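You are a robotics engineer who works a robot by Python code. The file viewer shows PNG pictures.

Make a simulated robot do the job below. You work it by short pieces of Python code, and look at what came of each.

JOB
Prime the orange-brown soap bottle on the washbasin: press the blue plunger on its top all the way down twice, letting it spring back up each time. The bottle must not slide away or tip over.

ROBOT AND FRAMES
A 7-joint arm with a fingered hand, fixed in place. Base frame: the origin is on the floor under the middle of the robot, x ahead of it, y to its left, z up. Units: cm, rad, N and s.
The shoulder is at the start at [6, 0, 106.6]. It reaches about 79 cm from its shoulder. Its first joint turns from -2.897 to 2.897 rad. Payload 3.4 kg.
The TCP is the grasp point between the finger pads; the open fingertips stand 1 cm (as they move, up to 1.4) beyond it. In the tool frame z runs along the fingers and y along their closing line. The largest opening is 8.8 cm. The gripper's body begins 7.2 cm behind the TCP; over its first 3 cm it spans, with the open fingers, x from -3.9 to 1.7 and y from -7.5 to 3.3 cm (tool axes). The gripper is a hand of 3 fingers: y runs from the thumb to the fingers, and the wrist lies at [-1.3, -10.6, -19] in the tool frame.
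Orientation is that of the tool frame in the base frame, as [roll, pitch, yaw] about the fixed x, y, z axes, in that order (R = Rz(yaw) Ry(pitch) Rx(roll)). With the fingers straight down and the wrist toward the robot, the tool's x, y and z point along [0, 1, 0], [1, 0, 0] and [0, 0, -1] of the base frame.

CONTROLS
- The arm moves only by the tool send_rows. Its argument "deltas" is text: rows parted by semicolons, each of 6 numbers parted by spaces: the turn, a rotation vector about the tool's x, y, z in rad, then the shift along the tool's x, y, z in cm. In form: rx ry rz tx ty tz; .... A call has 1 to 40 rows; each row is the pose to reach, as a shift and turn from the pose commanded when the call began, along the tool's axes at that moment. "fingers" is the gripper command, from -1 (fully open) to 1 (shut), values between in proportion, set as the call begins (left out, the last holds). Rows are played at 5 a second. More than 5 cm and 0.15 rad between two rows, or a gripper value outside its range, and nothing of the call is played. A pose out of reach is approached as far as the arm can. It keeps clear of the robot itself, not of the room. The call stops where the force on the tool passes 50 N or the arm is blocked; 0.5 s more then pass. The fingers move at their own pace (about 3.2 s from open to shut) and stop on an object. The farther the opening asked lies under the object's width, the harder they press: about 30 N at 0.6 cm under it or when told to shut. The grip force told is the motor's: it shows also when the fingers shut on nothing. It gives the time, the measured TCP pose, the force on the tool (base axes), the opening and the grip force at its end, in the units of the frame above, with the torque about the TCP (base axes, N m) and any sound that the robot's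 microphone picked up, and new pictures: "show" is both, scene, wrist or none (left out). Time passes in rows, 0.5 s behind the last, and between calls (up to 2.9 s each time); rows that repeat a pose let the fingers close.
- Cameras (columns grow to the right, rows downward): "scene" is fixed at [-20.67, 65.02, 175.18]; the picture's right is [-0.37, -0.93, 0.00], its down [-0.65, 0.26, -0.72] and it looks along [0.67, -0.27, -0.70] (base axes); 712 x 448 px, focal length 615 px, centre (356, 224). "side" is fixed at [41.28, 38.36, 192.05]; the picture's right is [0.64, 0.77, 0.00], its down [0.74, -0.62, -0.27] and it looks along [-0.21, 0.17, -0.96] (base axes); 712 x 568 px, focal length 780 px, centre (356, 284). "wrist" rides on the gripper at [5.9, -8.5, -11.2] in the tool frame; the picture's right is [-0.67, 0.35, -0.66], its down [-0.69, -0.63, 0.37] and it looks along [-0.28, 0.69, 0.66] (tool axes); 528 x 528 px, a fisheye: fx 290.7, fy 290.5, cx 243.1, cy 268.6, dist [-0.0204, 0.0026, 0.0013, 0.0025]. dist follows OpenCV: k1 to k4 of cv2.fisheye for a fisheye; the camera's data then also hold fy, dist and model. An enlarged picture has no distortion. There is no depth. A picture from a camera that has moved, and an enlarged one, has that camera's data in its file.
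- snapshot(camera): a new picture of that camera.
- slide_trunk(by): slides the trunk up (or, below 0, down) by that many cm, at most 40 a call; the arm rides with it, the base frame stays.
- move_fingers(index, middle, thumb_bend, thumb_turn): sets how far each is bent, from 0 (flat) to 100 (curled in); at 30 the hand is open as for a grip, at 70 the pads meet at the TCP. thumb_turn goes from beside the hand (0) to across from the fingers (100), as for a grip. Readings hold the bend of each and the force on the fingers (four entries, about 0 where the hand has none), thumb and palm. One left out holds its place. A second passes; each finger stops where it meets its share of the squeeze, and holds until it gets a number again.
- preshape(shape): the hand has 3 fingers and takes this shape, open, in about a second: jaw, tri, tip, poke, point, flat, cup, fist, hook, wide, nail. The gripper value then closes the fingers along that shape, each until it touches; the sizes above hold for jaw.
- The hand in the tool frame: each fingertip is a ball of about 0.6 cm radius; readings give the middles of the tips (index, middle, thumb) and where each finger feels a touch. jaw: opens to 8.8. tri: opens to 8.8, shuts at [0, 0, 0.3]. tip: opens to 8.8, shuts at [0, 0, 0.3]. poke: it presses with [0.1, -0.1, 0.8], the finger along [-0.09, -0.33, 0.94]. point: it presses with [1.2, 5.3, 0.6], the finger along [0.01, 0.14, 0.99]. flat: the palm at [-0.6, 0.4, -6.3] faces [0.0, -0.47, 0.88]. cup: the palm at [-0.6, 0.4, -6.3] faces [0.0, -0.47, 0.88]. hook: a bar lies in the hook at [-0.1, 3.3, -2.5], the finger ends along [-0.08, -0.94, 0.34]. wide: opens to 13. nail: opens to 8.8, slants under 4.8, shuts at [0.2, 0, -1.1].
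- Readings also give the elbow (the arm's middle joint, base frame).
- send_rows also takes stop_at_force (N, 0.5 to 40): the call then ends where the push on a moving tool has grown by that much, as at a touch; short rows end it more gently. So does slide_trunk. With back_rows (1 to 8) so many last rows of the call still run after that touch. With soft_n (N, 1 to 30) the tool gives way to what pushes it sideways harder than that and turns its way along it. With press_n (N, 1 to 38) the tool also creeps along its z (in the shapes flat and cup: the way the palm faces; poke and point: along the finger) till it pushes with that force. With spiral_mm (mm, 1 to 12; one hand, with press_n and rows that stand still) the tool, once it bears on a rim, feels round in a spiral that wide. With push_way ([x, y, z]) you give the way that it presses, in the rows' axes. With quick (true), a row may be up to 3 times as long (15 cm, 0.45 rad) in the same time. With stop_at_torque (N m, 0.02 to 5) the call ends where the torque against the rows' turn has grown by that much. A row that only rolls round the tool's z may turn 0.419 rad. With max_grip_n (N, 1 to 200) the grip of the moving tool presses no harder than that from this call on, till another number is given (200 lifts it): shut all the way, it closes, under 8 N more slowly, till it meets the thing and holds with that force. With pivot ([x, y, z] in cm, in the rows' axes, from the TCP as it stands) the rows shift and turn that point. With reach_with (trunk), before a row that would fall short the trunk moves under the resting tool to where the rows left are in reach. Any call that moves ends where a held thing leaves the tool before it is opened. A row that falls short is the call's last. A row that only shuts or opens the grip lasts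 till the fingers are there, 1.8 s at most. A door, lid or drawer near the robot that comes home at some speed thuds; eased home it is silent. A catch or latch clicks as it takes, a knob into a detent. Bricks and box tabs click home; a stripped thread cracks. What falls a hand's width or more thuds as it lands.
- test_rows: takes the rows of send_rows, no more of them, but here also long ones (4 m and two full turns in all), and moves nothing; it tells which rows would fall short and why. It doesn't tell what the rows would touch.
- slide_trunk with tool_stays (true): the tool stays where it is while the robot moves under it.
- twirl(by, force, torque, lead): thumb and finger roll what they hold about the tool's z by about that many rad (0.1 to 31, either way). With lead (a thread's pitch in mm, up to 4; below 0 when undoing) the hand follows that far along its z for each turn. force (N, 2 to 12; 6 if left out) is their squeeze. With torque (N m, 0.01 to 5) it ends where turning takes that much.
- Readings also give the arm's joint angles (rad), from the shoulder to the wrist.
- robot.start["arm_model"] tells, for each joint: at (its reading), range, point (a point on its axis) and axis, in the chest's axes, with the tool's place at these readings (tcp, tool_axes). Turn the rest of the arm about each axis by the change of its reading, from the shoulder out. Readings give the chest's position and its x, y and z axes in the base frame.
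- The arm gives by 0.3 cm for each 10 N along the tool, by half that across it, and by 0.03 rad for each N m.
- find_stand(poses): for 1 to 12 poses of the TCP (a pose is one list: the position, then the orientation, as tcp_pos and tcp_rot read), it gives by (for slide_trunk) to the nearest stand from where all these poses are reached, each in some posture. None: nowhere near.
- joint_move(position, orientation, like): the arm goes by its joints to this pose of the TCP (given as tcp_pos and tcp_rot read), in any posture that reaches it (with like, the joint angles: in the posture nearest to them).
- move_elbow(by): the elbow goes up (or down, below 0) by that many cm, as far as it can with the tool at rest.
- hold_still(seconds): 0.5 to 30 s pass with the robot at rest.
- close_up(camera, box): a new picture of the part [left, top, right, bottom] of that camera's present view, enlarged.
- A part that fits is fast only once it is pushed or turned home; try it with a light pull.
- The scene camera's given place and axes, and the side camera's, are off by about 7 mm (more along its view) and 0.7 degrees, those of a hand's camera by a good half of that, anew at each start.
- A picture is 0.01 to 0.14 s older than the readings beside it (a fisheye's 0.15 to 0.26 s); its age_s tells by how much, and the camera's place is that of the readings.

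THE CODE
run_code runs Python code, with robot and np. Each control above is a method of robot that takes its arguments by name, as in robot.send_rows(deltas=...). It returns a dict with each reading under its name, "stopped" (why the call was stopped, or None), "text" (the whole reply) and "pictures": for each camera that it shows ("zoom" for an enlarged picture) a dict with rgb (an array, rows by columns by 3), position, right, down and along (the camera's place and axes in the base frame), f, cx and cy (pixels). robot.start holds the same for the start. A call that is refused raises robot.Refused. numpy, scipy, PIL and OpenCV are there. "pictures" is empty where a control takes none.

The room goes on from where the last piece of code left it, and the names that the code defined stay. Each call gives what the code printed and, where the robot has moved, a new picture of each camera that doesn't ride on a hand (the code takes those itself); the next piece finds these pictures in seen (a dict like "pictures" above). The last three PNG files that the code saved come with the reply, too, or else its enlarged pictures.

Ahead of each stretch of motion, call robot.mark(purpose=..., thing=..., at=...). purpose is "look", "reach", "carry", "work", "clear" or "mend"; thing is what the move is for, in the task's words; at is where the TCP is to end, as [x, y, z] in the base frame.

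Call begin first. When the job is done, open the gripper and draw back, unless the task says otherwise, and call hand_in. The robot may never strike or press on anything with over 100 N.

Request:
begin()

```text
The code runs in /workdir/runs/start0.
t: 0.0
tcp_pos: [3.38, 38.08, 122.68]
tcp_rot: [3.14, 0.001, 1.57]
contact_force: [0.6, 0.4, 0.0]
moment: [-0.01, 0.01, -0.02]
width: 8.77
gripper_force: 0.1
shape: jaw
bend: [30.0, 30.0, 30.0, 97.0]
finger forces: [0.0, 0.0, 0.1, 0.0, 0.0, 0.0]
fingertips: [[0.55, 4.94, 0.23], [-0.87, 5.0, 0.31], [-0.04, -4.98, 0.06]]
joint angles: [-1.679, 0.251, 0.311, 1.089, -0.735, 1.998, 1.738]
elbow: [4.06, 9.39, 131.15]
trunk travel left (down, up): [-53.9, 5.1]
chest position: [-0.07, 0.22, 106.62]
chest axes: [[1.0, 0.0, 0.0011], [0.0, 1.0, -0.0012], [-0.0011, 0.0012, 1.0]]
at 0 s; pictures: scene, side
```

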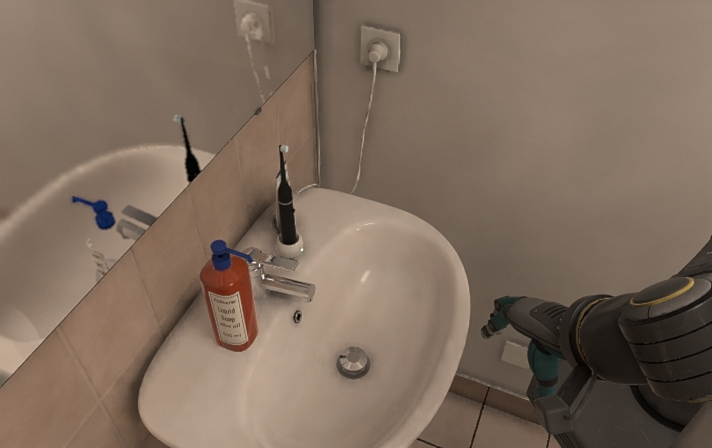

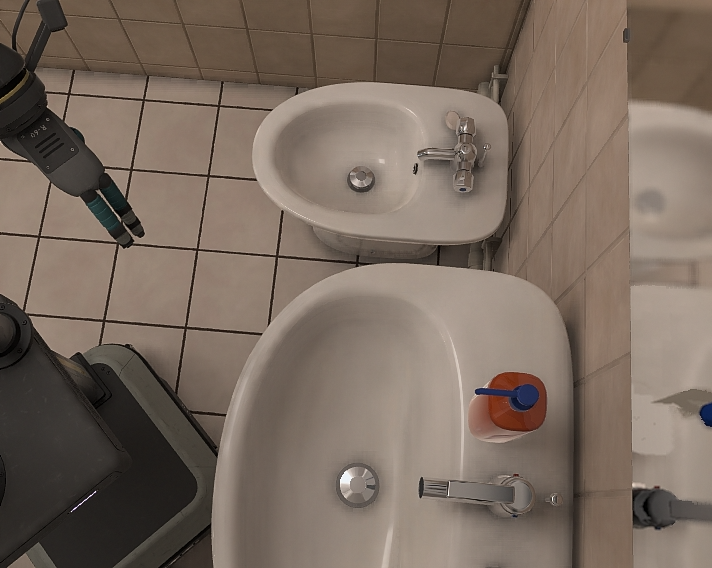

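```python
print(robot.start.keys())
print(robot.start['arm_model'])
for k,v in robot.start['pictures'].items():
    print(k,{a:(b if a!='rgb' else b.shape) for a,b in v.items()})
z1=robot.close_up(camera='scene',box=[170,225,290,365])
z2=robot.close_up(camera='side',box=[455,350,575,470])
print(z1['text']);print(z2['text'])
for z in (z1,z2):
    print({a:(b if a!='rgb' else b.shape) for a,b in z['pictures']['zoom'].items()})
```

```text
dict_keys(['stopped', 'text', 't', 'tcp_pos', 'tcp_rot', 'contact_force', 'moment', 'width', 'gripper_force', 'shape', 'bend', 'finger forces', 'fingertips', 'joint angles', 'elbow', 'trunk travel left (down, up)', 'chest position', 'chest axes', 'pictures', 'arm_model'])
{'at': [-1.6797, 0.25045, 0.31137, 1.08856, -0.73566, 1.9991, 1.7387], 'range': [[-2.86234, 2.86234], [-1.46608, 2.05949], [-2.56563, 2.56563], [0.03491, 2.56563], [-2.86234, 2.86234], [-2.00713, 2.00713], [-3.00197, 3.00197]], 'point': [[6.1, -0.11, -15.32], [6.12, -0.12, 0.03], [5.91, 1.79, 7.6], [4.05, 9.29, 24.46], [0.93, 17.54, 30.17], [-6.9, 36.48, 35.28], [-2.7, 36.49, 29.68]], 'axis': [[-0.0011, 0.0012, -1.0], [-0.9941, -0.1087, 0.001], [-0.0259, 0.2453, 0.9691], [-0.9139, -0.3986, 0.0765], [-0.3709, 0.8967, 0.2417], [-0.7882, -0.1663, -0.5925], [0.6007, 0.0008, -0.7995]], 'slides': [False, False, False, False, False, False, False], 'tcp': [3.66, 37.77, 16.29], 'tool_axes': [[0.0001, 1.0, 0.0011], [1.0, -0.0001, -0.0014], [-0.0014, 0.0011, -1.0]]}
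scene {'position': array([-20.67,  65.02, 175.18]), 'right': array([-0.3709, -0.9287,  0.    ]), 'down': array([-0.6462,  0.2581, -0.7182]), 'along': array([ 0.667 , -0.2663, -0.6958]), 'f': 615.4, 'cx': 356.0, 'cy': 224.0, 'age_s': 0.04, 'rgb': (448, 712, 3)}
wrist {'position': array([ -5.05,  43.97, 133.96]), 'right': array([ 0.349 , -0.6694,  0.6558]), 'down': array([-0.6292, -0.686 , -0.3655]), 'along': array([ 0.6945, -0.285 , -0.6606]), 'f': 290.7, 'cx': 243.1, 'cy': 268.6, 'fy': 290.5, 'dist': array([-0.0204,  0.0026,  0.0013,  0.0025]), 'model': 'fisheye', 'age_s': 0.162, 'rgb': (528, 528, 3)}
side {'position': array([ 41.28,  38.36, 192.05]), 'right': array([0.6385, 0.7696, 0.    ]), 'down': array([ 0.7415, -0.6152, -0.2679]), 'along': array([-0.2061,  0.171 , -0.9635]), 'f': 780.3, 'cx': 356.0, 'cy': 284.0, 'age_s': 0.086, 'rgb': (568, 712, 3)}
3.20 times; it has an f, cx and cy of its own
4.73 times; it has an f, cx and cy of its own
{'position': array([-20.67,  65.02, 175.18]), 'right': array([-0.3709, -0.9287,  0.    ]), 'down': array([-0.6462,  0.2581, -0.7182]), 'along': array([ 0.667 , -0.2663, -0.6958]), 'f': 1969.4, 'cx': 759.2, 'cy': -3.2, 'age_s': 0.04, 'rgb': (448, 712, 3)}
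{'position': array([ 41.28,  38.36, 192.05]), 'right': array([0.6385, 0.7696, 0.    ]), 'down': array([ 0.7415, -0.6152, -0.2679]), 'along': array([-0.2061,  0.171 , -0.9635]), 'f': 3693.3, 'cx': -396.6, 'cy': -312.4, 'age_s': 0.086, 'rgb': (568, 712, 3)}
at 0 s; pictures: 002_zoom.png, 003_zoom.png
```

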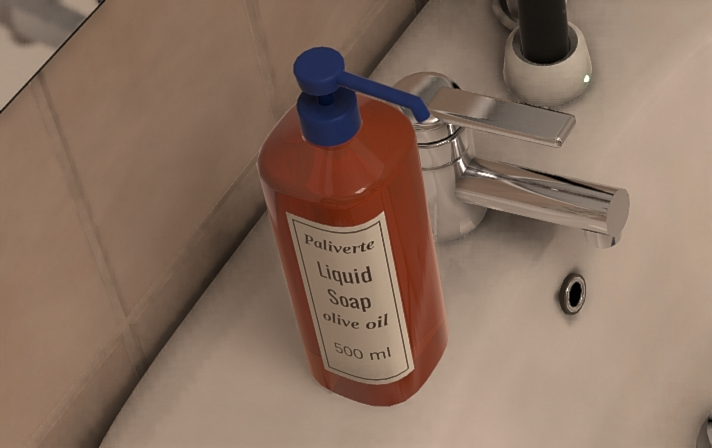

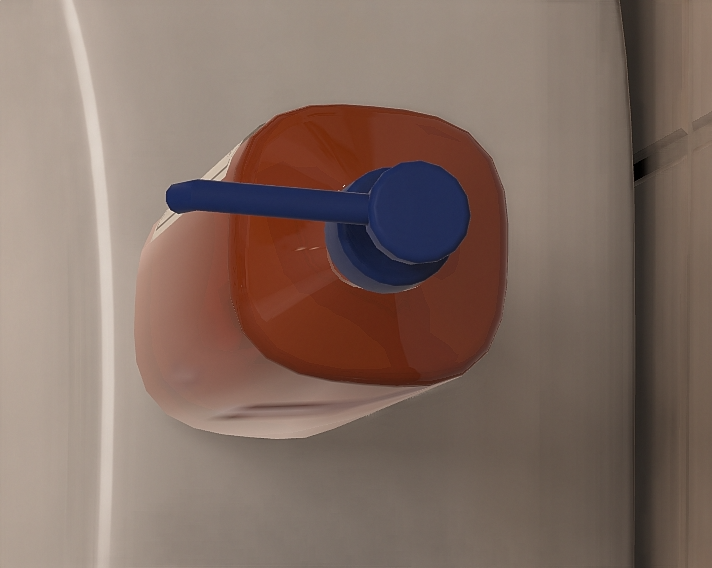

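```python
from PIL import Image
import cv2
from scipy.spatial.transform import Rotation as Rot
def ray(c,u,v):
    if c.get('model')=='fisheye':
        K=np.array([[c['f'],0,c['cx']],[0,c['fy'],c['cy']],[0,0,1]])
        x,y=cv2.fisheye.undistortPoints(np.array([[[u,v]]],float),K,np.array(c['dist']))[0,0]
    else:
        x=(u-c['cx'])/c['f'];y=(v-c['cy'])/c['f']
    d=np.array(c['right'])*x+np.array(c['down'])*y+np.array(c['along'])
    return np.array(c['position']),d/np.linalg.norm(d)
def proj(c,p):
    d=np.array(p)-c['position']; q=np.array([d@c['right'],d@c['down'],d@c['along']])
    if c.get('model')=='fisheye':
        K=np.array([[c['f'],0,c['cx']],[0,c['fy'],c['cy']],[0,0,1]])
        return cv2.fisheye.projectPoints(q.reshape(1,1,3),np.zeros(3),np.zeros(3),K,np.array(c['dist']))[0].ravel()
    return np.array([c['cx']+c['f']*q[0]/q[2],c['cy']+c['f']*q[1]/q[2]])
def tri(rs):
    A=np.zeros((3,3));b=np.zeros(3)
    for o,d in rs:
        M=np.eye(3)-np.outer(d,d);A+=M;b+=M@o
    p=np.linalg.solve(A,b)
    return p,[np.linalg.norm(np.cross(p-o,d)) for o,d in rs]
Z1=z1['pictures']['zoom'];Z2=z2['pictures']['zoom']
print('head',tri([ray(Z1,319,63),ray(Z2,421,211)]))
print('nozzle',tri([ray(Z1,423,115),ray(Z2,172,197)]))
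S=robot.start['pictures']
print('drain',tri([ray(S['scene'],353,360),ray(S['side'],358,484)]))
R0=Rot.from_euler('xyz',robot.start['tcp_rot']).as_matrix();p0=np.array(robot.start['tcp_pos'])
for t in robot.start['fingertips']:
    p=p0+R0@np.array(t);print(p,proj(S['scene'],p),proj(S['side'],p),proj(S['wrist'],p))
Image.fromarray(S['wrist']['rgb']).save('w.png')
z3=robot.close_up(camera='scene',box=[465,285,605,425])
z4=robot.close_up(camera='side',box=[60,150,170,260])
Z3=z3['pictures']['zoom'];Z4=z4['pictures']['zoom']
for n,Z in (('a',Z3),('b',Z4)):
    im=Z['rgb'].copy()
    for t in robot.start['fingertips']:
        p=p0+R0@np.array(t);u=proj(Z,p);print(n,u)
        cv2.circle(im,(int(u[0]),int(u[1])),3,(255,0,0),-1)
    Image.fromarray(im).save(n+'.png')
```

```text
head (array([ 44.80377958,  59.85967349, 110.06179282]), [np.float64(0.7025453112010998), np.float64(0.7025453112011026)])
nozzle (array([ 41.05476509,  56.08031147, 108.83920793]), [np.float64(0.7254399067847442), np.float64(0.7254399067847276)])
drain (array([39.9197632 , 40.70588276, 76.32815617]), [np.float64(0.6812418815728151), np.float64(0.681241881572805)])
[  8.32079628  38.62584328 122.45731811] [490.30021447 344.24196274] [135.92768208 221.07286252] [254.15069388 260.04429506]
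[  8.37979275  37.20571665 122.37883381] [501.86717813 339.97401982] [124.22128411 230.85385607] [267.94256368 275.08478237]
[ -1.59992845  38.04389773 122.6121087 ] [551.90323032 425.23163568] [ 71.22776712 149.99003916] [191.36086031 406.16505121]
a [212.9868742  189.59772737]
a [250.0034134  175.93947779]
a [410.12853719 448.78047337]
b [464.05067777 366.97403611]
b [403.60437758 417.47845892]
b [ 1.29970930e+02 -6.40307952e-02]
at 0 s; pictures: w.png, a.png, b.png
```

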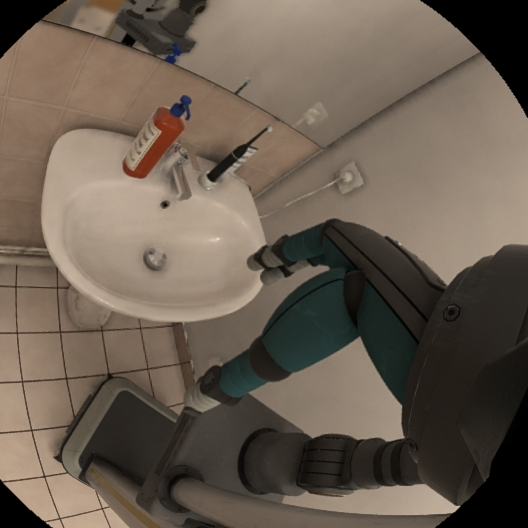

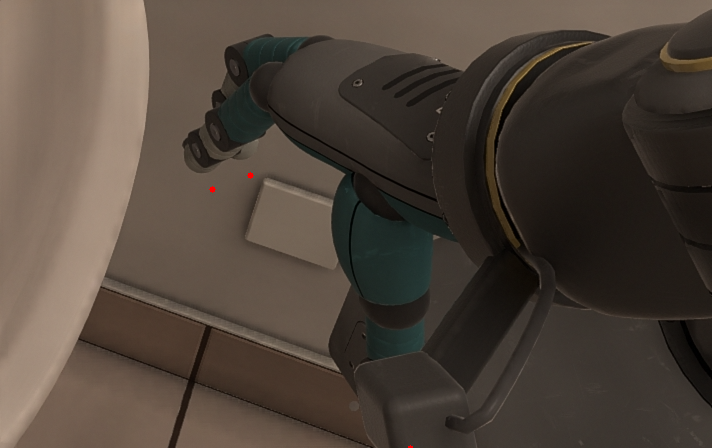

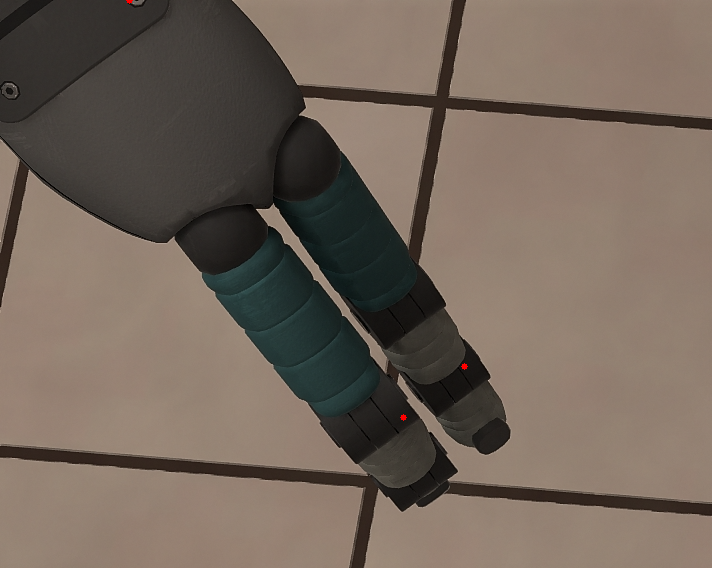

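```python
z5=robot.close_up(camera='wrist',box=[110,80,220,190]);Z5=z5['pictures']['zoom']
z6=robot.close_up(camera='wrist',box=[215,220,315,320]);Z6=z6['pictures']['zoom']
z7=robot.close_up(camera='wrist',box=[150,350,250,450]);Z7=z7['pictures']['zoom']
print({a:(b if a!='rgb' else b.shape) for a,b in Z5.items()})
print(proj(Z5,[44.8,59.86,110.06]))
Image.fromarray(Z5['rgb']).save('w.png')
for n,Z in (('a',Z6),('b',Z7)):
    im=Z['rgb'].copy()
    for t in robot.start['fingertips']:
        p=p0+R0@np.array(t);u=proj(Z,p);print(n,u)
        cv2.circle(im,(int(u[0]),int(u[1])),3,(255,0,0),-1)
    Image.fromarray(im).save(n+'.png')
```

```text
{'position': array([ -5.05,  43.97, 133.96]), 'right': array([ 0.349 , -0.6694,  0.6558]), 'down': array([-0.6292, -0.686 , -0.3655]), 'along': array([ 0.6945, -0.285 , -0.6606]), 'f': 928.2, 'cx': 579.0, 'cy': 786.3, 'age_s': 0.162, 'rgb': (528, 528, 3)}
[398.68812784 107.94656343]
a [203.26669961 212.25206582]
a [273.98756768 289.22328341]
a [-144.22864187 1030.32545927]
b [ 508.38997218 -354.54190019]
b [ 561.48065484 -296.75903357]
b [247.52262985 259.59189241]
at 0 s; pictures: w.png, a.png, b.png
```

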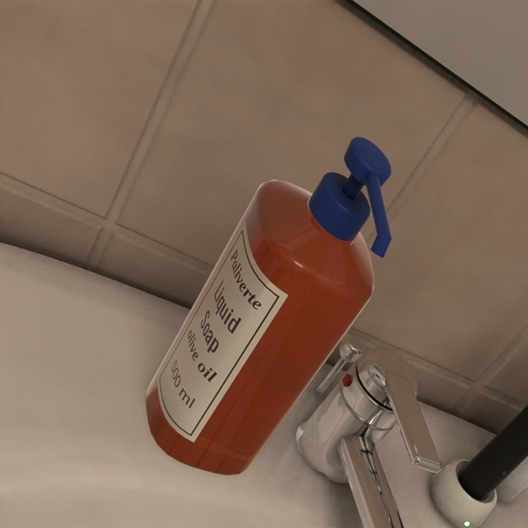

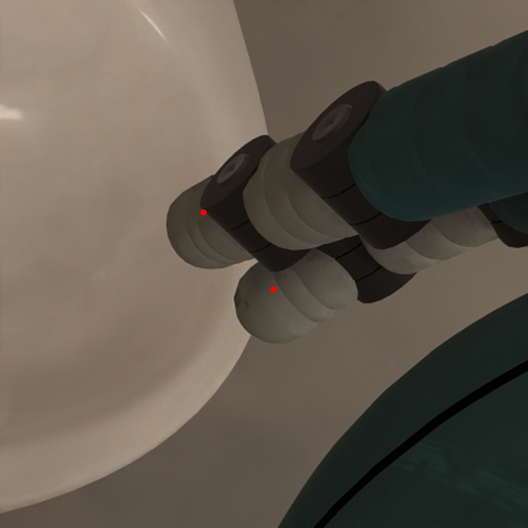

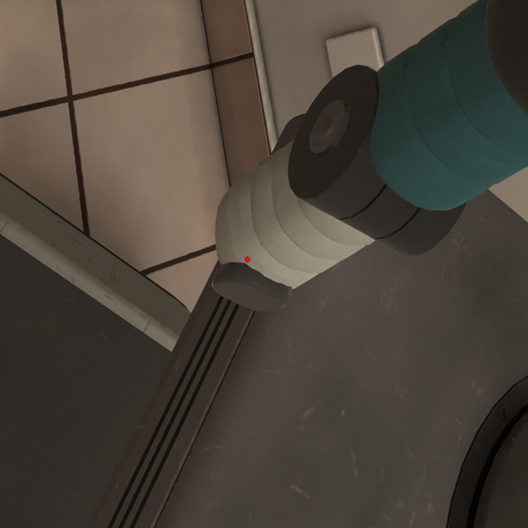

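```python
print(tri([ray(Z5,371,155),ray(Z2,421,211)]))
print(tri([ray(Z5,371,155),ray(Z1,319,63)]))
A=robot.close_up(camera='scene',box=[235,235,395,390])['pictures']['zoom']
B=robot.close_up(camera='side',box=[325,410,575,568])['pictures']['zoom']
C=robot.close_up(camera='wrist',box=[110,135,250,275])['pictures']['zoom']
```

```text
(array([ 44.69931208,  59.81417915, 107.33615289]), [np.float64(0.04662897681577009), np.float64(0.04662897681575266)])
(array([ 49.09057512,  60.62994317, 105.51910566]), [np.float64(0.6503991971124349), np.float64(0.6503991971124392)])
at 0 s; pictures: 009_zoom.png, 010_zoom.png, 011_zoom.png
```

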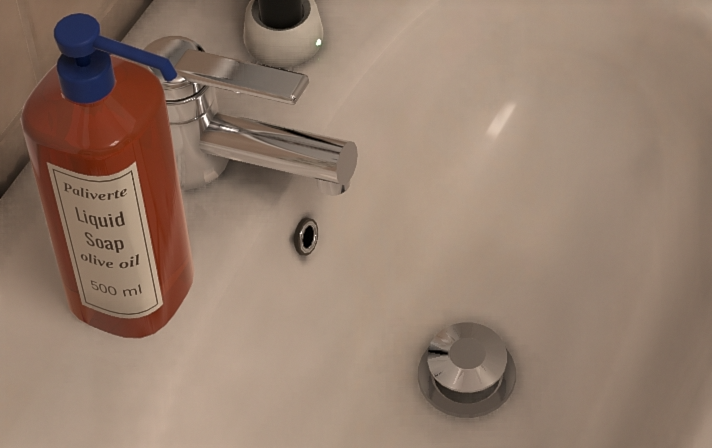

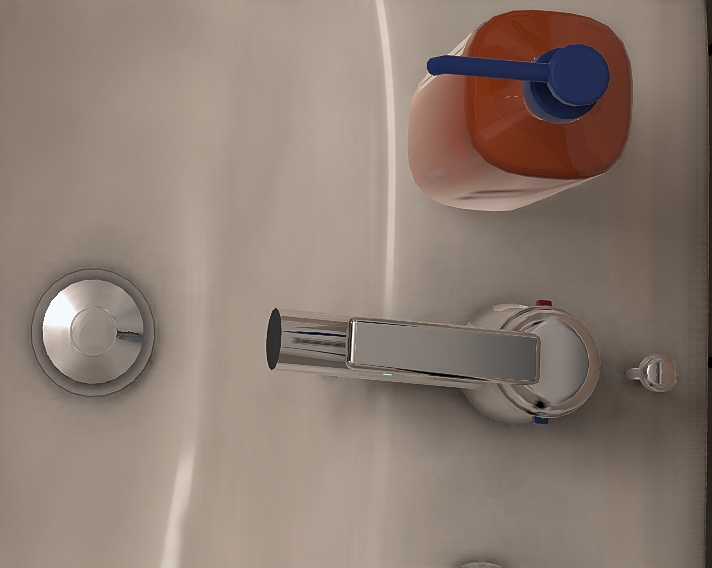

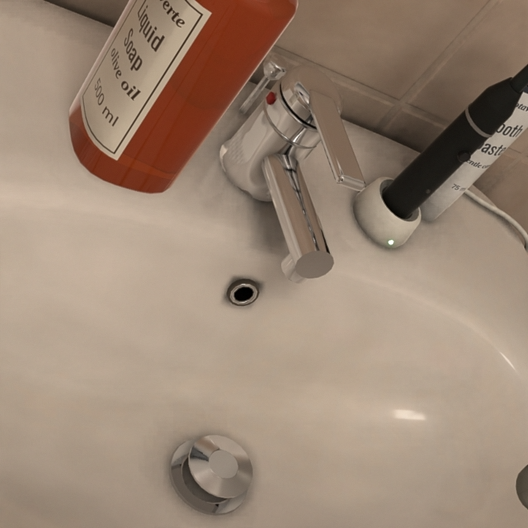

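```python
from scipy.optimize import least_squares
def corr(c,name,x,pose=None):
    i={'scene':0,'side':6,'wrist':12}[name]
    dt=x[i:i+3];dr=x[i+3:i+6]
    M=np.array([c['right'],c['down'],c['along']]).T
    M2=M@Rot.from_rotvec(dr).as_matrix()
    d={k:v for k,v in c.items()}
    d['position']=np.array(c['position'])+M@dt
    d['right'],d['down'],d['along']=M2.T
    return d
obs={'head':[('scene',Z1,319,63),('side',Z2,421,211),('wrist',Z5,371,155)],
'noz':[('scene',Z1,423,117),('side',Z2,171,198),('wrist',Z5,378,252)],
'drain':[('scene',A,467,352),('side',B,93,331),('wrist',C,223,463)],
'spout':[('scene',A,347,163),('side',B,273,339),('wrist',C,315,264)],
'over':[('scene',A,308,236),('wrist',C,243,293)],
'led':[('scene',A,319,42),('wrist',C,391,242)],
'red':[('side',B,544,302),('wrist',C,271,98)],
'lev1':[('scene',A,295,99),('side',B,350,320),('wrist',C,338,180)],
'lev2':[('scene',A,307,76),('side',B,348,366),('wrist',C,363,184)],
}
tips=[p0+R0@np.array(t) for t in robot.start['fingertips']]
known=[('scene',Z3,199,157,tips[0],.15),('scene',Z3,239,143,tips[1],.2),('side',Z4,474,420,tips[0],.15),('side',Z4,415,474,tips[1],.25),
('wrist',Z6,206,228,tips[0],.12),('wrist',Z6,276,302,tips[1],.12),('wrist',Z7,258,250,tips[2],.2)]
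def fit(obs,known,verbose=True):
    names=list(obs)
    P0=[tri([ray(c,u,v) for n,c,u,v in obs[k]])[0] for k in names]
    def res(x):
        r=[]
        for i,s in ((0,1),(6,1),(12,.55)):
            r+=list(x[i:i+3]/(s*np.array([.5,.5,.8])))+list(x[i+3:i+6]/(s*.009))
        for j,k in enumerate(names):
            p=x[18+3*j:21+3*j]
            for n,c,u,v in obs[k]:
                o,d=ray(corr(c,n,x),u,v); r+=list(np.cross(p-o,d)/(0.03+0.0008*np.linalg.norm(p-o)))
        for n,c,u,v,p,s in known:
            o,d=ray(corr(c,n,x),u,v); r+=list(np.cross(p-o,d)/s)
        return np.array(r)
    s=least_squares(res,np.r_[np.zeros(18),np.ravel(P0)])
    cov=np.linalg.inv(s.jac.T@s.jac);sd=np.sqrt(np.diag(cov))
    if verbose:
        print('cost',s.cost,np.round(s.x[:18],3))
        for j,k in enumerate(names):print(k,np.round(s.x[18+3*j:21+3*j],2),np.round(sd[18+3*j:21+3*j],2))
    return s.x[:18],{k:s.x[18+3*j:21+3*j] for j,k in enumerate(names)}
X,P=fit(obs,known)
```

```text
cost 10.967256842767167 [ 0.07   0.045  0.898 -0.02   0.007 -0.006 -0.214 -0.227 -0.399  0.008
  0.002  0.005 -0.102 -0.089 -0.559  0.005  0.004 -0.001]
head [ 44.14  60.1  108.1 ] [0.39 0.23 0.34]
noz [ 40.26  56.24 107.01] [0.35 0.2  0.33]
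drain [38.87 40.62 74.77] [0.42 0.23 0.7 ]
spout [44.56 46.19 90.41] [0.42 0.21 0.49]
over [46.83 48.5  81.23] [0.65 0.24 0.79]
led [58.42 43.66 85.95] [0.77 0.25 0.74]
red [50.96 56.06 92.34] [0.49 0.25 0.52]
lev1 [45.89 48.77 95.71] [0.42 0.21 0.44]
lev2 [47.22 47.55 95.95] [0.43 0.21 0.44]
at 0 s; pictures: none, as the robot has not moved
```

```python
def onz(c,u,v,z):
    o,d=ray(c,u,v);return o+d*(z-o[2])/d[2]
sd=corr(S['side'],'side',X)
for z in (85,87):
    a=onz(sd,573,400,z);b=onz(sd,573,560,z);t=(b-a)/np.linalg.norm(b-a);n=np.array([-t[1],t[0],0]);print(a,b,n,(a-P['head'])@n)
def rows_to(pc,Rc,poses):
    out=[]
    for p,R in poses:
        rv=Rot.from_matrix(Rc.T@R).as_rotvec();t=Rc.T@(np.array(p)-pc)
        out.append(' '.join('%.4f'%v for v in np.r_[rv,t]))
    return '; '.join(out)
def Rdown(az): return Rot.from_euler('xyz',[np.pi,0,np.pi/2+az]).as_matrix()
def path(pa,Ra,pb,Rb,n):
    rv=Rot.from_matrix(Ra.T@Rb).as_rotvec();o=[]
    for i in range(1,n+1):
        s=i/n;s=s*s*(3-2*s)
        p=pa+(pb-pa)*s;p[2]=pa[2]+(pb[2]-pa[2])*s**3
        o.append((p,Ra@Rot.from_rotvec(rv*s).as_matrix()))
    return o
for az in (0.5,0.7,0.9,1.05):
    R=Rdown(az);pb=P['head']+[0,0,4]-R@np.array([.1,-.1,.8])
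    print(az,robot.test_rows(deltas=rows_to(p0,R0,path(p0,R0,pb,R,18)+[(pb-[0,0,4],R),(pb-[0,0,7],R)]))['text'])
    e=list(Rot.from_matrix(R).as_euler('xyz'))
    print(robot.find_stand(poses=[list(pb)+e,list(pb-[0,0,7])+e])['text'])
```

```text
[49.43556216 70.31651146 85.        ] [64.32698203 55.74182263 85.        ] [0.69946569 0.71466618 0.        ] 11.006918795568435
[49.2796794  69.72021734 87.        ] [63.89403844 55.41669643 87.        ] [0.69946569 0.71466618 0.        ] 10.471732913881551
0.5 would fall short: row 10, 11, 12, 13, 14, 15, 16, 17, 18, 19, 20 (row 10: the arm is stretched; short by 1.6 cm and 0.017 rad; no clear posture reaches the last pose from here; with reach_with the robot looks for a place from which the rows are in reach)
fingertips at the last pose, as now bent (base frame): [[48.4, 62.7, 105.8], [49.2, 61.5, 105.7], [40.0, 57.5, 105.9]]
by: None
0.7 would fall short: row 11, 12, 13, 14, 15, 16, 17, 18, 19, 20 (row 11: the arm is stretched; short by 3.0 cm and 0.035 rad; no clear posture reaches the last pose from here; with reach_with the robot looks for a place from which the rows are in reach)
fingertips at the last pose, as now bent (base frame): [[47.8, 63.5, 105.8], [48.8, 62.5, 105.7], [40.6, 56.7, 105.9]]
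by: None
0.9 would fall short: row 11, 12, 13, 14, 15, 16, 17, 18, 19, 20 (row 11: the arm is stretched; short by 1.5 cm and 0.035 rad; no clear posture reaches the last pose from here; with reach_with the robot looks for a place from which the rows are in reach)
fingertips at the last pose, as now bent (base frame): [[47.0, 64.1, 105.8], [48.2, 63.3, 105.7], [41.3, 56.1, 105.9]]
by: None
1.05 would fall short: row 11, 12, 13, 14, 15, 16, 17, 18, 19, 20 (row 11: the arm is stretched; short by 0.7 cm and 0.017 rad; no clear posture reaches the last pose from here; with reach_with the robot looks for a place from which the rows are in reach)
fingertips at the last pose, as now bent (base frame): [[46.4, 64.5, 105.8], [47.6, 63.9, 105.7], [41.9, 55.7, 105.9]]
by: None
at 0 s; pictures: scene, side
```

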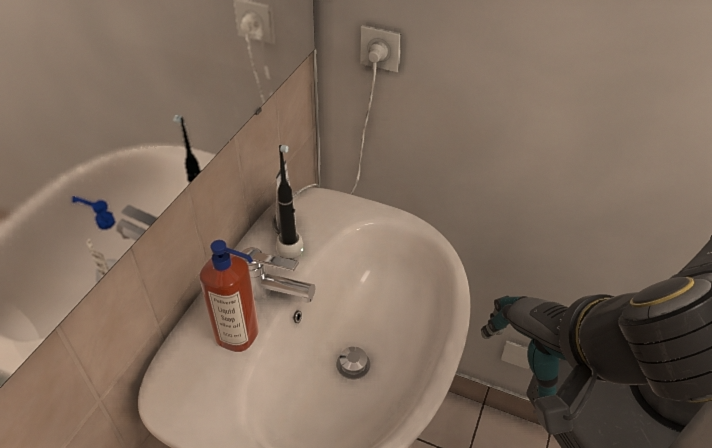

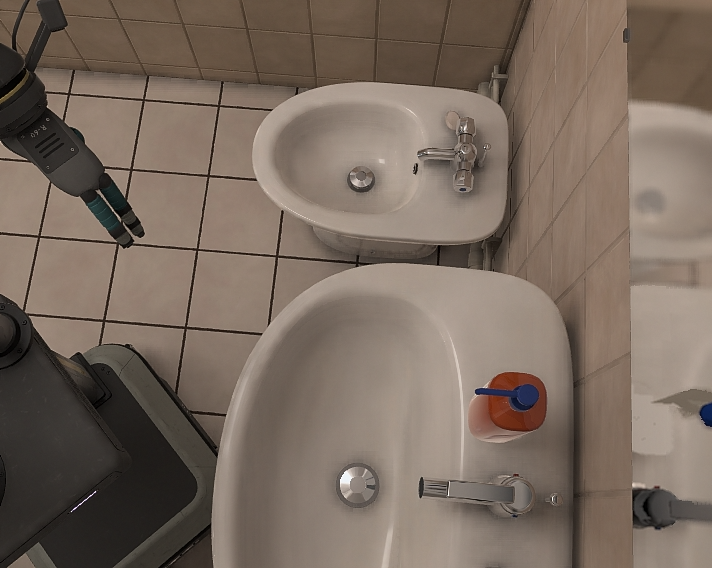

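```python
am=robot.start['arm_model'];q0=np.array(am['at']);rng=np.array(am['range'])
CH=np.array(robot.start['chest position']);CA=np.array(robot.start['chest axes']).T
def fk(q,dz=0):
    R=np.eye(3);t=np.zeros(3);pts=[]
    for i in range(7):
        a=np.array(am['axis'][i]);p=np.array(am['point'][i]);pts.append(R@p+t)
        Ri=Rot.from_rotvec(a*(q[i]-q0[i])).as_matrix()
        t=t+R@(p-Ri@p);R=R@Ri
    return CH+[0,0,dz]+CA@(R@np.array(am['tcp'])+t),CA@R@np.array(am['tool_axes']).T,[CH+[0,0,dz]+CA@p for p in pts]
def ik(p,R,qi,dz=0):
    def r(q):
        a,b,_=fk(q,dz);return np.r_[a-p,30*Rot.from_matrix(b.T@R).as_rotvec(),0.05*(q-qi)]
    s=least_squares(r,np.clip(qi,rng[:,0]+1e-3,rng[:,1]-1e-3),bounds=(rng[:,0],rng[:,1]));return s.x,np.linalg.norm(s.fun[:6])
TIP=np.array([.1,-.1,.8]);FD=np.array([-.09,-.33,.94])
def Rlean(az,tilt,side=0.0):
    return Rdown(az)@Rot.from_rotvec([-tilt,0,0]).as_matrix()@Rot.from_rotvec([0,side,0]).as_matrix()
for az in (0.8,0.95,1.1):
  for tl in (20,25,30,35):
    R=Rlean(az,np.radians(tl),0.09);pb=P['head']+[0,0,3.5]-R@TIP
    q,e=ik(pb,R,q0)
    print(az,tl,'finger',np.round(R@FD,2),np.round(q,2),round(e,2),robot.test_rows(deltas=rows_to(p0,R0,path(p0,R0,pb,R,18)+[(pb-[0,0,3.5],R),(pb-[0,0,6.5],R)]))['text'].split('\n')[0])
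```

```text
0.8 20 finger [ 0.01  0.01 -1.  ] [-0.94  1.11  0.51  0.24 -0.66  0.84  0.33] 0.17 would fall short: row 17, 18 (row 17: the arm is stretched; short by 0.5 cm and 0.0 rad; another posture of the arm reaches the last pose; with reach_with the robot looks for a place from which the rows are in reach)
0.8 25 finger [ 0.07  0.07 -1.  ] [-0.83  0.9   0.5   0.69 -0.8   0.58  0.57] 0.0 every row is in reach
0.8 30 finger [ 0.13  0.13 -0.98] [-0.82  0.81  0.42  0.89 -0.94  0.41  0.79] 0.0 every row is in reach
0.8 35 finger [ 0.19  0.19 -0.96] [-0.9   0.74  0.23  1.02 -1.13  0.25  1.11] 0.0 every row is in reach
0.95 20 finger [ 0.01  0.01 -1.  ] [-0.88  1.12  0.64  0.24 -0.58  0.82  0.09] 0.32 would fall short: row 17, 18 (row 17: the arm is stretched; short by 0.7 cm and 0.017 rad; another posture of the arm reaches the last pose; with reach_with the robot looks for a place from which the rows are in reach)
0.95 25 finger [ 0.06  0.08 -1.  ] [-0.72  0.95  0.7   0.66 -0.72  0.57  0.28] 0.0 every row is in reach
0.95 30 finger [ 0.11  0.15 -0.98] [-0.65  0.87  0.7   0.87 -0.87  0.39  0.46] 0.0 every row is in reach
0.95 35 finger [ 0.16  0.22 -0.96] [-0.65  0.8   0.6   1.01 -1.04  0.22  0.73] 0.0 every row is in reach
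1.1 20 finger [ 0.01  0.01 -1.  ] [-0.83  1.13  0.76  0.24 -0.49  0.84 -0.14] 0.85 would fall short: row 16, 17, 18 (row 16: the arm is stretched; short by 0.5 cm and 0.017 rad; another posture of the arm reaches the last pose; with reach_with the robot looks for a place from which the rows are in reach)
1.1 25 finger [ 0.05  0.09 -1.  ] [-0.68  1.04  0.86  0.54 -0.59  0.64 -0.06] 0.0 every row is in reach
1.1 30 finger [ 0.09  0.16 -0.98] [-0.54  1.    0.99  0.79 -0.77  0.45  0.08] 0.0 every row is in reach
1.1 35 finger [ 0.13  0.24 -0.96] [-0.45  0.98  1.04  0.95 -0.95  0.3   0.24] 0.0 every row is in reach
at 0 s; pictures: scene, side
```

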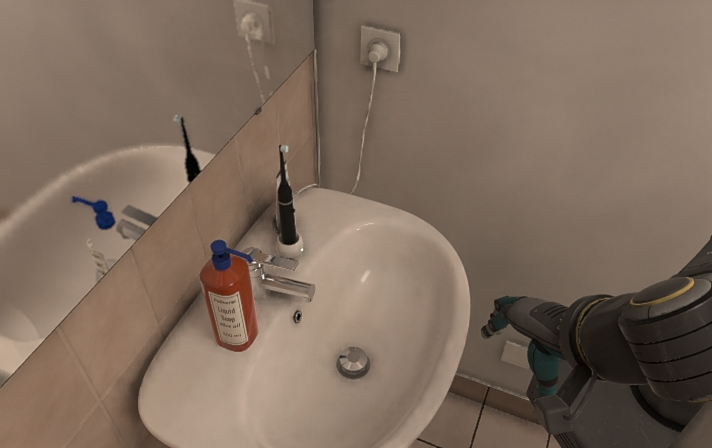

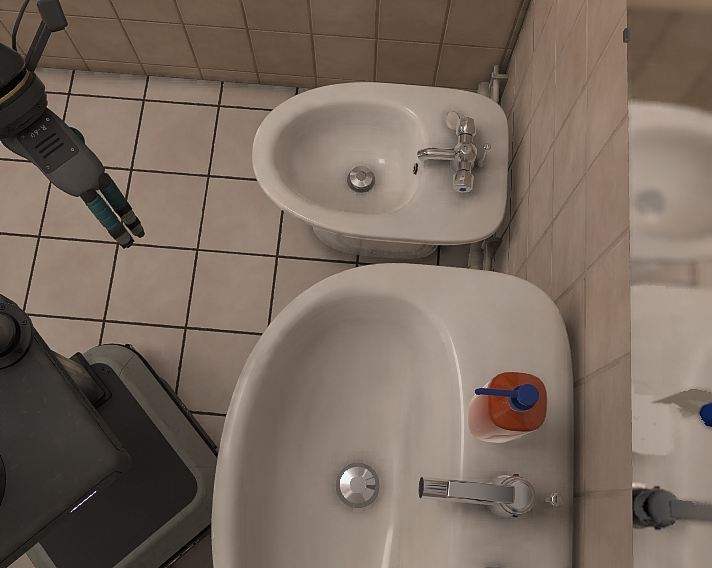

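```python
RP=Rlean(0.9,np.radians(26),0.08)
hover=P['head']+[0,0,3.5]-RP@TIP
robot.mark(purpose='reach',thing='blue plunger of the soap bottle',at=[float(v) for v in hover])
r=robot.preshape(shape='poke');print(r['text'])
for t in r['fingertips']:print(RP@np.array(t))
w=robot.snapshot(camera='wrist')['pictures']['wrist'];Image.fromarray(w['rgb']).save('w.png')
```

```text
t: 1.6
tcp_pos: [3.39, 38.05, 122.7]
tcp_rot: [3.139, 0.001, 1.57]
contact_force: [0.0, -0.7, -0.1]
moment: [0.02, 0.03, -0.01]
width: 0.0
gripper_force: 0.0
shape: poke
bend: [69.0, 91.0, 100.0, 93.0]
finger forces: [0.0, 0.0, 0.0, 0.0, 0.0, 0.0]
fingertips: [[0.05, 0.4, 0.4], [-0.78, -0.31, -3.71], [1.02, 0.34, -3.28]]
joint angles: [-1.681, 0.251, 0.311, 1.087, -0.737, 2.0, 1.737]
elbow: [4.06, 9.39, 131.15]
trunk travel left (down, up): [-53.9, 5.1]
chest position: [-0.07, 0.22, 106.62]
chest axes: [[1.0, 0.0, 0.0011], [0.0, 1.0, -0.0012], [-0.0011, 0.0012, 1.0]]
[ 0.26695984  0.468015   -0.17942797]
[-0.32265317 -2.13434762  3.13194112]
[-1.31429428 -0.44224602  3.16092534]
at 2 s; pictures: scene, side, w.png
```

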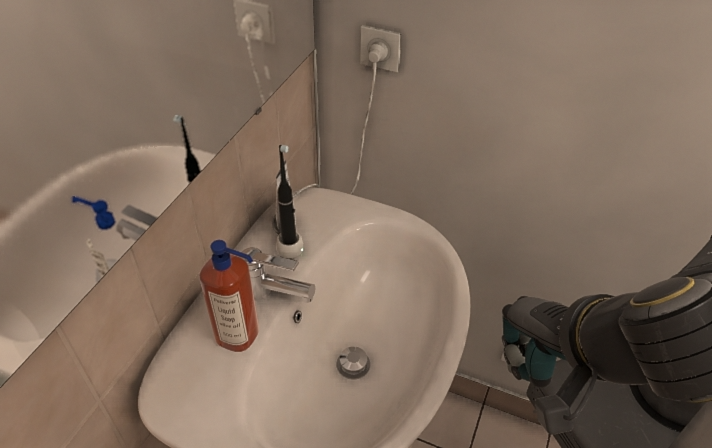

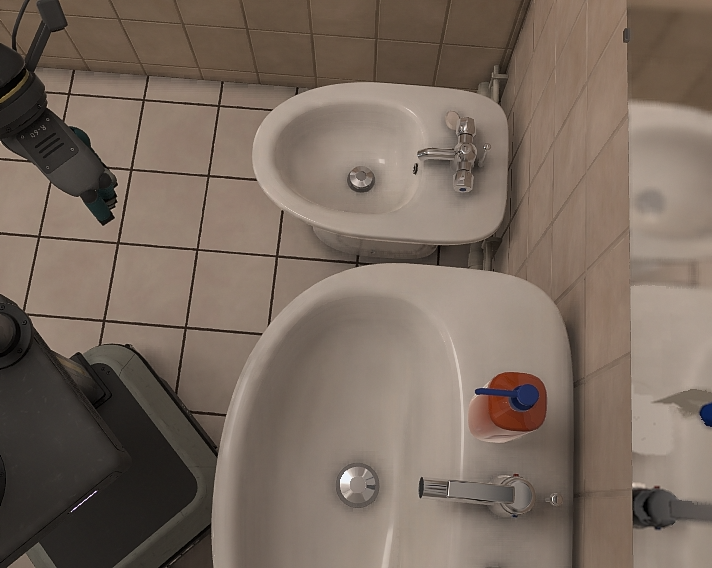

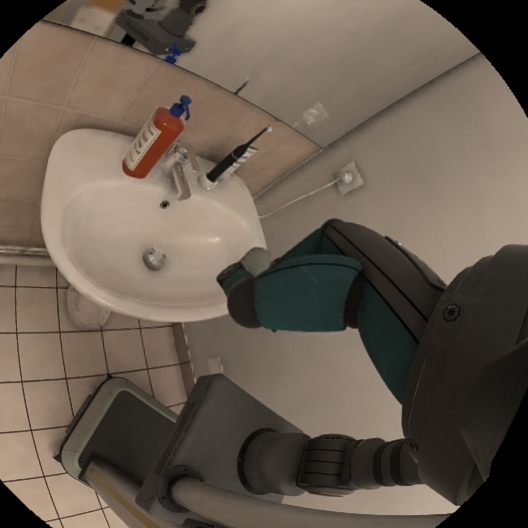

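```python
BALL=np.array([0.05,0.4,0.4])
hover=P['head']+[0,0,3.5+0.6]-RP@BALL
pc=np.array([3.38,38.07,122.69]);Rc=Rdown(0)
robot.mark(purpose='reach',thing='blue plunger of the soap bottle',at=[float(v) for v in hover])
r=robot.send_rows(deltas=rows_to(pc,Rc,path(pc,Rc,hover,RP,18)),show='wrist');print(r['text'])
pc=hover.copy();Rc=RP.copy()
def pose(r):return np.array(r['tcp_pos']),Rot.from_euler('xyz',r['tcp_rot']).as_matrix()
p1,R1=pose(r);ball=p1+R1@np.array(r['fingertips'][0]);print(hover,p1,ball,Rot.from_matrix(RP.T@R1).as_rotvec())
w=robot.snapshot(camera='wrist')['pictures']['wrist'];Image.fromarray(w['rgb']).save('w.png')
u=proj(w,P['head']);print(u)
W1=robot.close_up(camera='wrist',box=[int(u[0]-50),int(u[1]-55),int(u[0]+60),int(u[1]+55)])['pictures']['zoom'];Image.fromarray(W1['rgb']).save('a.png')
S1=robot.close_up(camera='scene',box=[160,195,280,280])['pictures']['zoom'];Image.fromarray(S1['rgb']).save('b.png')
```

```text
t: 6.5
tcp_pos: [43.96, 59.56, 112.55]
tcp_rot: [2.685, -0.071, 2.502]
contact_force: [0.0, 0.4, 0.5]
moment: [-0.04, -0.02, 0.0]
width: 0.0
gripper_force: 0.0
shape: poke
bend: [71.0, 93.0, 100.0, 100.0]
finger forces: [0.1, 0.0, 0.0, 0.1, 0.1, 0.1]
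fingertips: [[0.16, 0.08, 0.24], [-0.84, -0.28, -3.89], [0.54, -0.27, -3.45]]
joint angles: [-0.827, 0.836, 0.37, 0.777, -0.499, 0.473, 0.337]
elbow: [19.5, 16.8, 121.69]
joints allow a turn about the tool's z of: [0.524, -0.524]
trunk travel left (down, up): [-53.9, 5.1]
chest position: [0.06, 0.09, 106.64]
chest axes: [[1.0, 0.0, 0.0003], [0.0, 1.0, -0.0014], [-0.0003, 0.0014, 1.0]]
[ 43.87316794  59.62981768 112.38243059] [ 43.96  59.56 112.55] [ 43.92771098  59.80539663 112.38166131] [-0.00182393 -0.00252208  0.00312544]
[183.39220696 352.82415601]
at 6 s; pictures: scene, side, w.png, a.png, b.png
```

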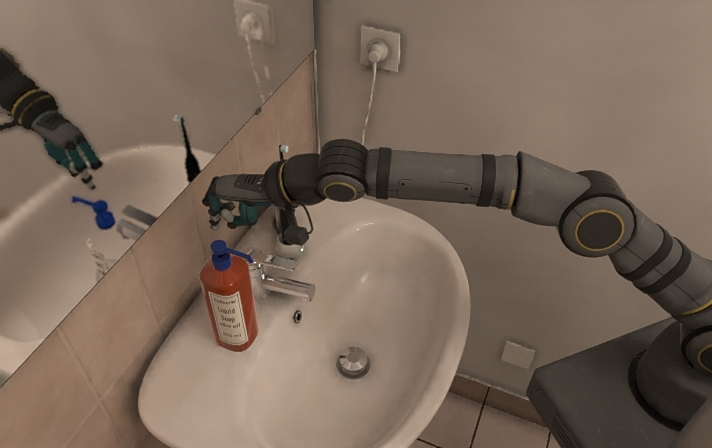

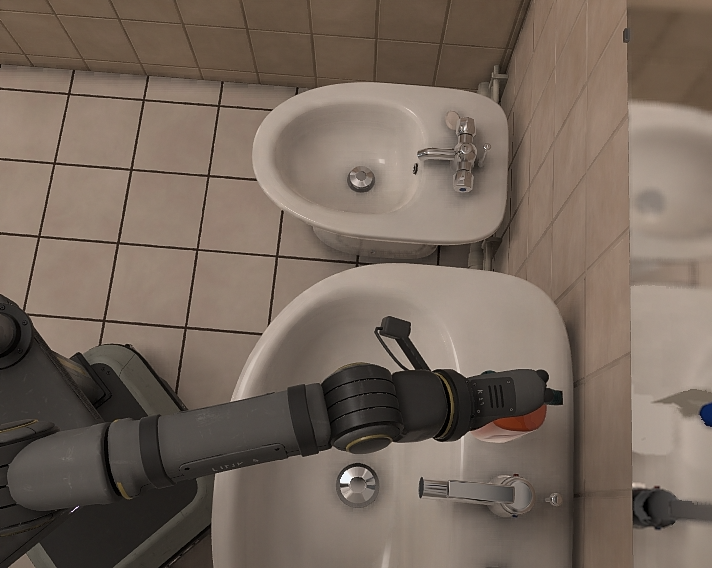

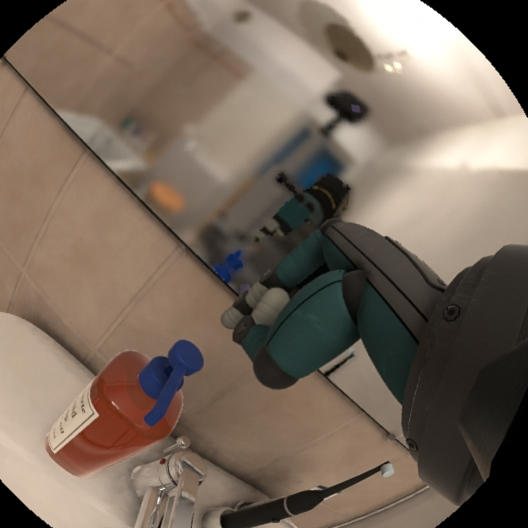

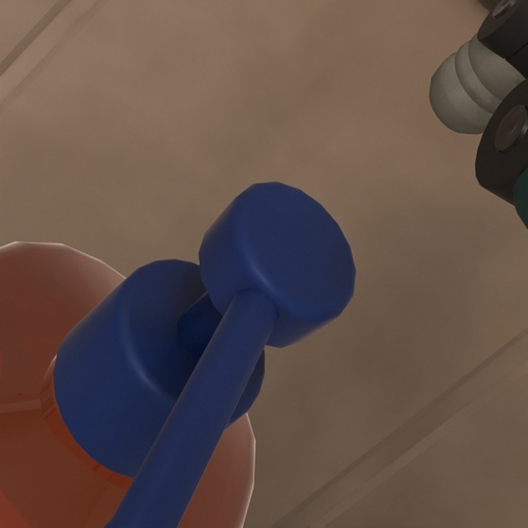

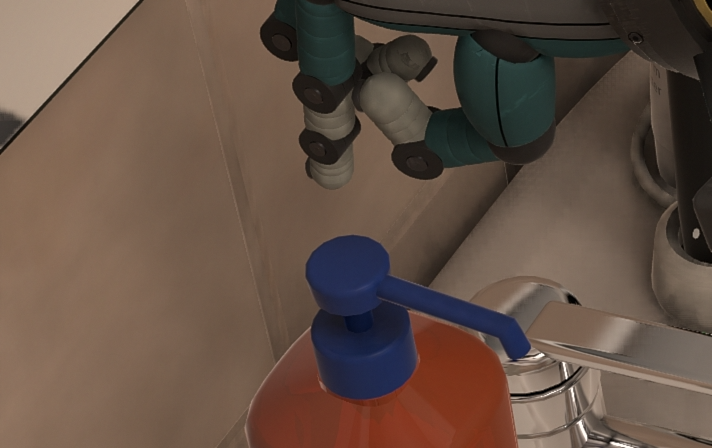

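```python
obs['head']+= [('wrist',W1,299,248),('scene',S1,348,263)]
obs['noz']+=[('wrist',w,149,421)]
obs['red']+=[('wrist',w,164,457)]
known+=[('wrist',W1,470,94,ball,.06),('scene',S1,331,168,ball,.06)]
X,P=fit(obs,known)
# purely local estimate, relative to the fingertip
cw=corr(W1,'wrist',X);cs=corr(S1,'scene',X)
h,e=tri([ray(cw,299,248),ray(cs,348,263)]);b,e2=tri([ray(cw,470,94),ray(cs,331,168)]);print(h,e,b,e2,ball)
def circ(im,c,ctr,rad,col):
    pts=np.array([proj(c,ctr+rad*np.array([np.cos(a),np.sin(a),0])) for a in np.linspace(0,6.283,40)])
    cv2.polylines(im,[pts.astype(np.int32)],True,col,1)
for n,c in (('a',cw),('b',cs),('w',corr(Z5,'wrist',X))):
    im=c['rgb'].copy();H=P['head']
    circ(im,c,H,1.12,(255,255,0));circ(im,c,H-[0,0,1.1],1.12,(0,255,0));circ(im,c,H-[0,0,2.6],1.4,(255,0,0));circ(im,c,H-[0,0,4.3],1.4,(255,0,255))
    u=proj(c,ball);cv2.circle(im,(int(u[0]),int(u[1])),2,(255,0,0),-1)
    cv2.line(im,tuple(proj(c,H).astype(int)),tuple(proj(c,H+[0,0,4.3]).astype(int)),(0,255,255),1)
    Image.fromarray(im).save(n+'.png')
```

```text
cost 20.13015301015929 [ 0.164 -0.177  0.842 -0.021  0.007  0.003 -0.494 -0.318 -0.711  0.005
  0.007  0.007 -0.062 -0.29  -0.799  0.     0.003  0.005]
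head [ 44.38  60.   108.21] [0.15 0.07 0.14]
noz [ 40.45  56.17 107.08] [0.15 0.07 0.18]
drain [39.2 40.6 74.3] [0.25 0.15 0.45]
spout [44.86 46.14 90.25] [0.22 0.1  0.29]
over [47.24 48.47 80.92] [0.51 0.13 0.61]
led [58.83 43.5  85.7 ] [0.59 0.15 0.55]
red [51.39 56.14 92.29] [0.24 0.1  0.29]
lev1 [46.17 48.71 95.64] [0.2  0.09 0.25]
lev2 [47.5  47.47 95.87] [0.21 0.1  0.25]
[ 44.31183008  59.94908644 108.25579556] [np.float64(0.0021037910377924907), np.float64(0.0021037910378120047)] [ 44.05544949  59.83966541 112.25640415] [np.float64(0.015194457703385829), np.float64(0.015194457703391404)] [ 43.92771098  59.80539663 112.38166131]
at 6 s; pictures: a.png, b.png, w.png
```

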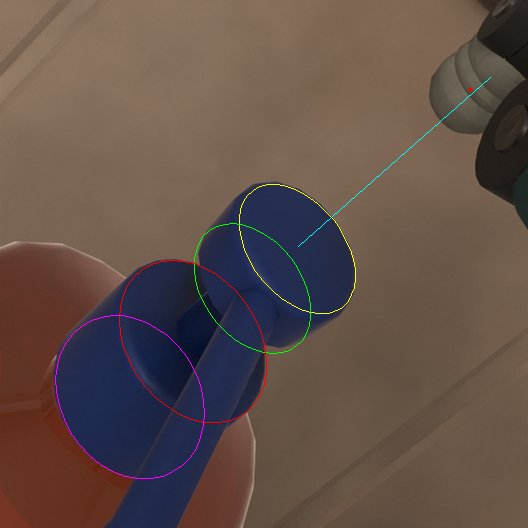

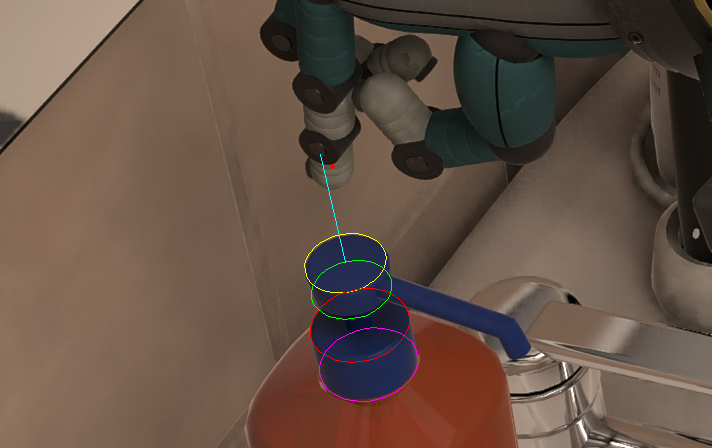

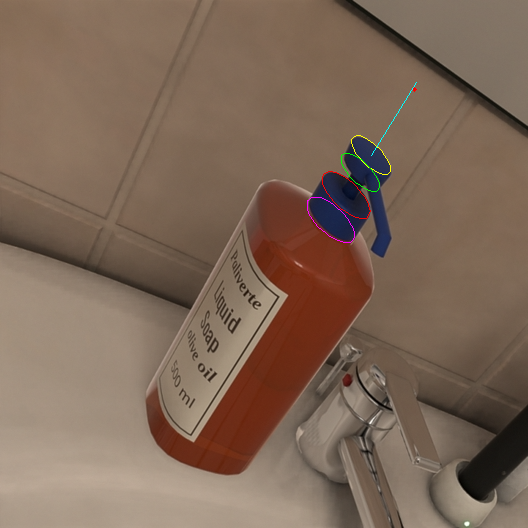

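```python
touch=pc+np.array([0.3,0.13,-3.5])
def go(zs,**k):
    global pc,r
    ps=[(touch+[0,0,z],RP) for z in zs]
    r=robot.send_rows(deltas=rows_to(pc,Rc,ps),**k)
    pc=ps[-1][0].copy();print(r['text'])
    p,R=pose(r);print('ball',p+R@np.array(r['fingertips'][0]),'cmd',pc)
def look():
    global Wn,Sn
    w=robot.snapshot(camera='wrist')['pictures']['wrist'];u=proj(corr(w,'wrist',X),P['head']-[0,0,1.5])
    Wn=robot.close_up(camera='wrist',box=[int(u[0]-55),int(u[1]-55),int(u[0]+55),int(u[1]+55)])['pictures']['zoom']
    Sn=robot.close_up(camera='scene',box=[160,215,280,300])['pictures']['zoom']
    for n,c in (('a',corr(Wn,'wrist',X)),('b',corr(Sn,'scene',X))):
        im=c['rgb'].copy();circ(im,c,P['head']-[0,0,4.3],1.4,(255,0,255));circ(im,c,P['head'],1.12,(255,255,0));Image.fromarray(im).save(n+'.png')
robot.mark(purpose='work',thing='blue plunger of the soap bottle',at=[float(v) for v in touch-[0,0,1.9]])
go([2.5,1.5,0.5,0,-.4,-.8,-1.15,-1.45,-1.7,-1.9],stop_at_force=22)
look()
```

```text
t: 9.6
tcp_pos: [44.2, 59.61, 107.81]
tcp_rot: [2.675, -0.071, 2.502]
contact_force: [-1.4, 0.6, 10.5]
moment: [0.08, -0.04, 0.02]
width: 0.0
gripper_force: 0.1
shape: poke
bend: [70.0, 93.0, 100.0, 100.0]
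finger forces: [11.1, 0.1, 0.0, 0.0, 0.0, 0.0]
fingertips: [[0.19, 0.18, 0.35], [-0.84, -0.28, -3.89], [0.54, -0.27, -3.45]]
touch: [[0.12, 0.26, 0.8], -, -]
joint angles: [-0.838, 0.846, 0.293, 0.908, -0.524, 0.316, 0.417]
elbow: [19.52, 16.81, 121.14]
joints allow a turn about the tool's z of: [0.698, -0.524]
trunk travel left (down, up): [-53.9, 5.1]
chest position: [-0.14, 0.11, 106.6]
chest axes: [[1.0, 0.0, 0.0012], [0.0, 1.0, -0.0003], [-0.0012, 0.0003, 1.0]]
ball [ 44.22468324  59.98823477 107.59244726] cmd [ 44.17316794  59.75981768 106.98243059]
at 11 s; pictures: scene, side, a.png, b.png
```

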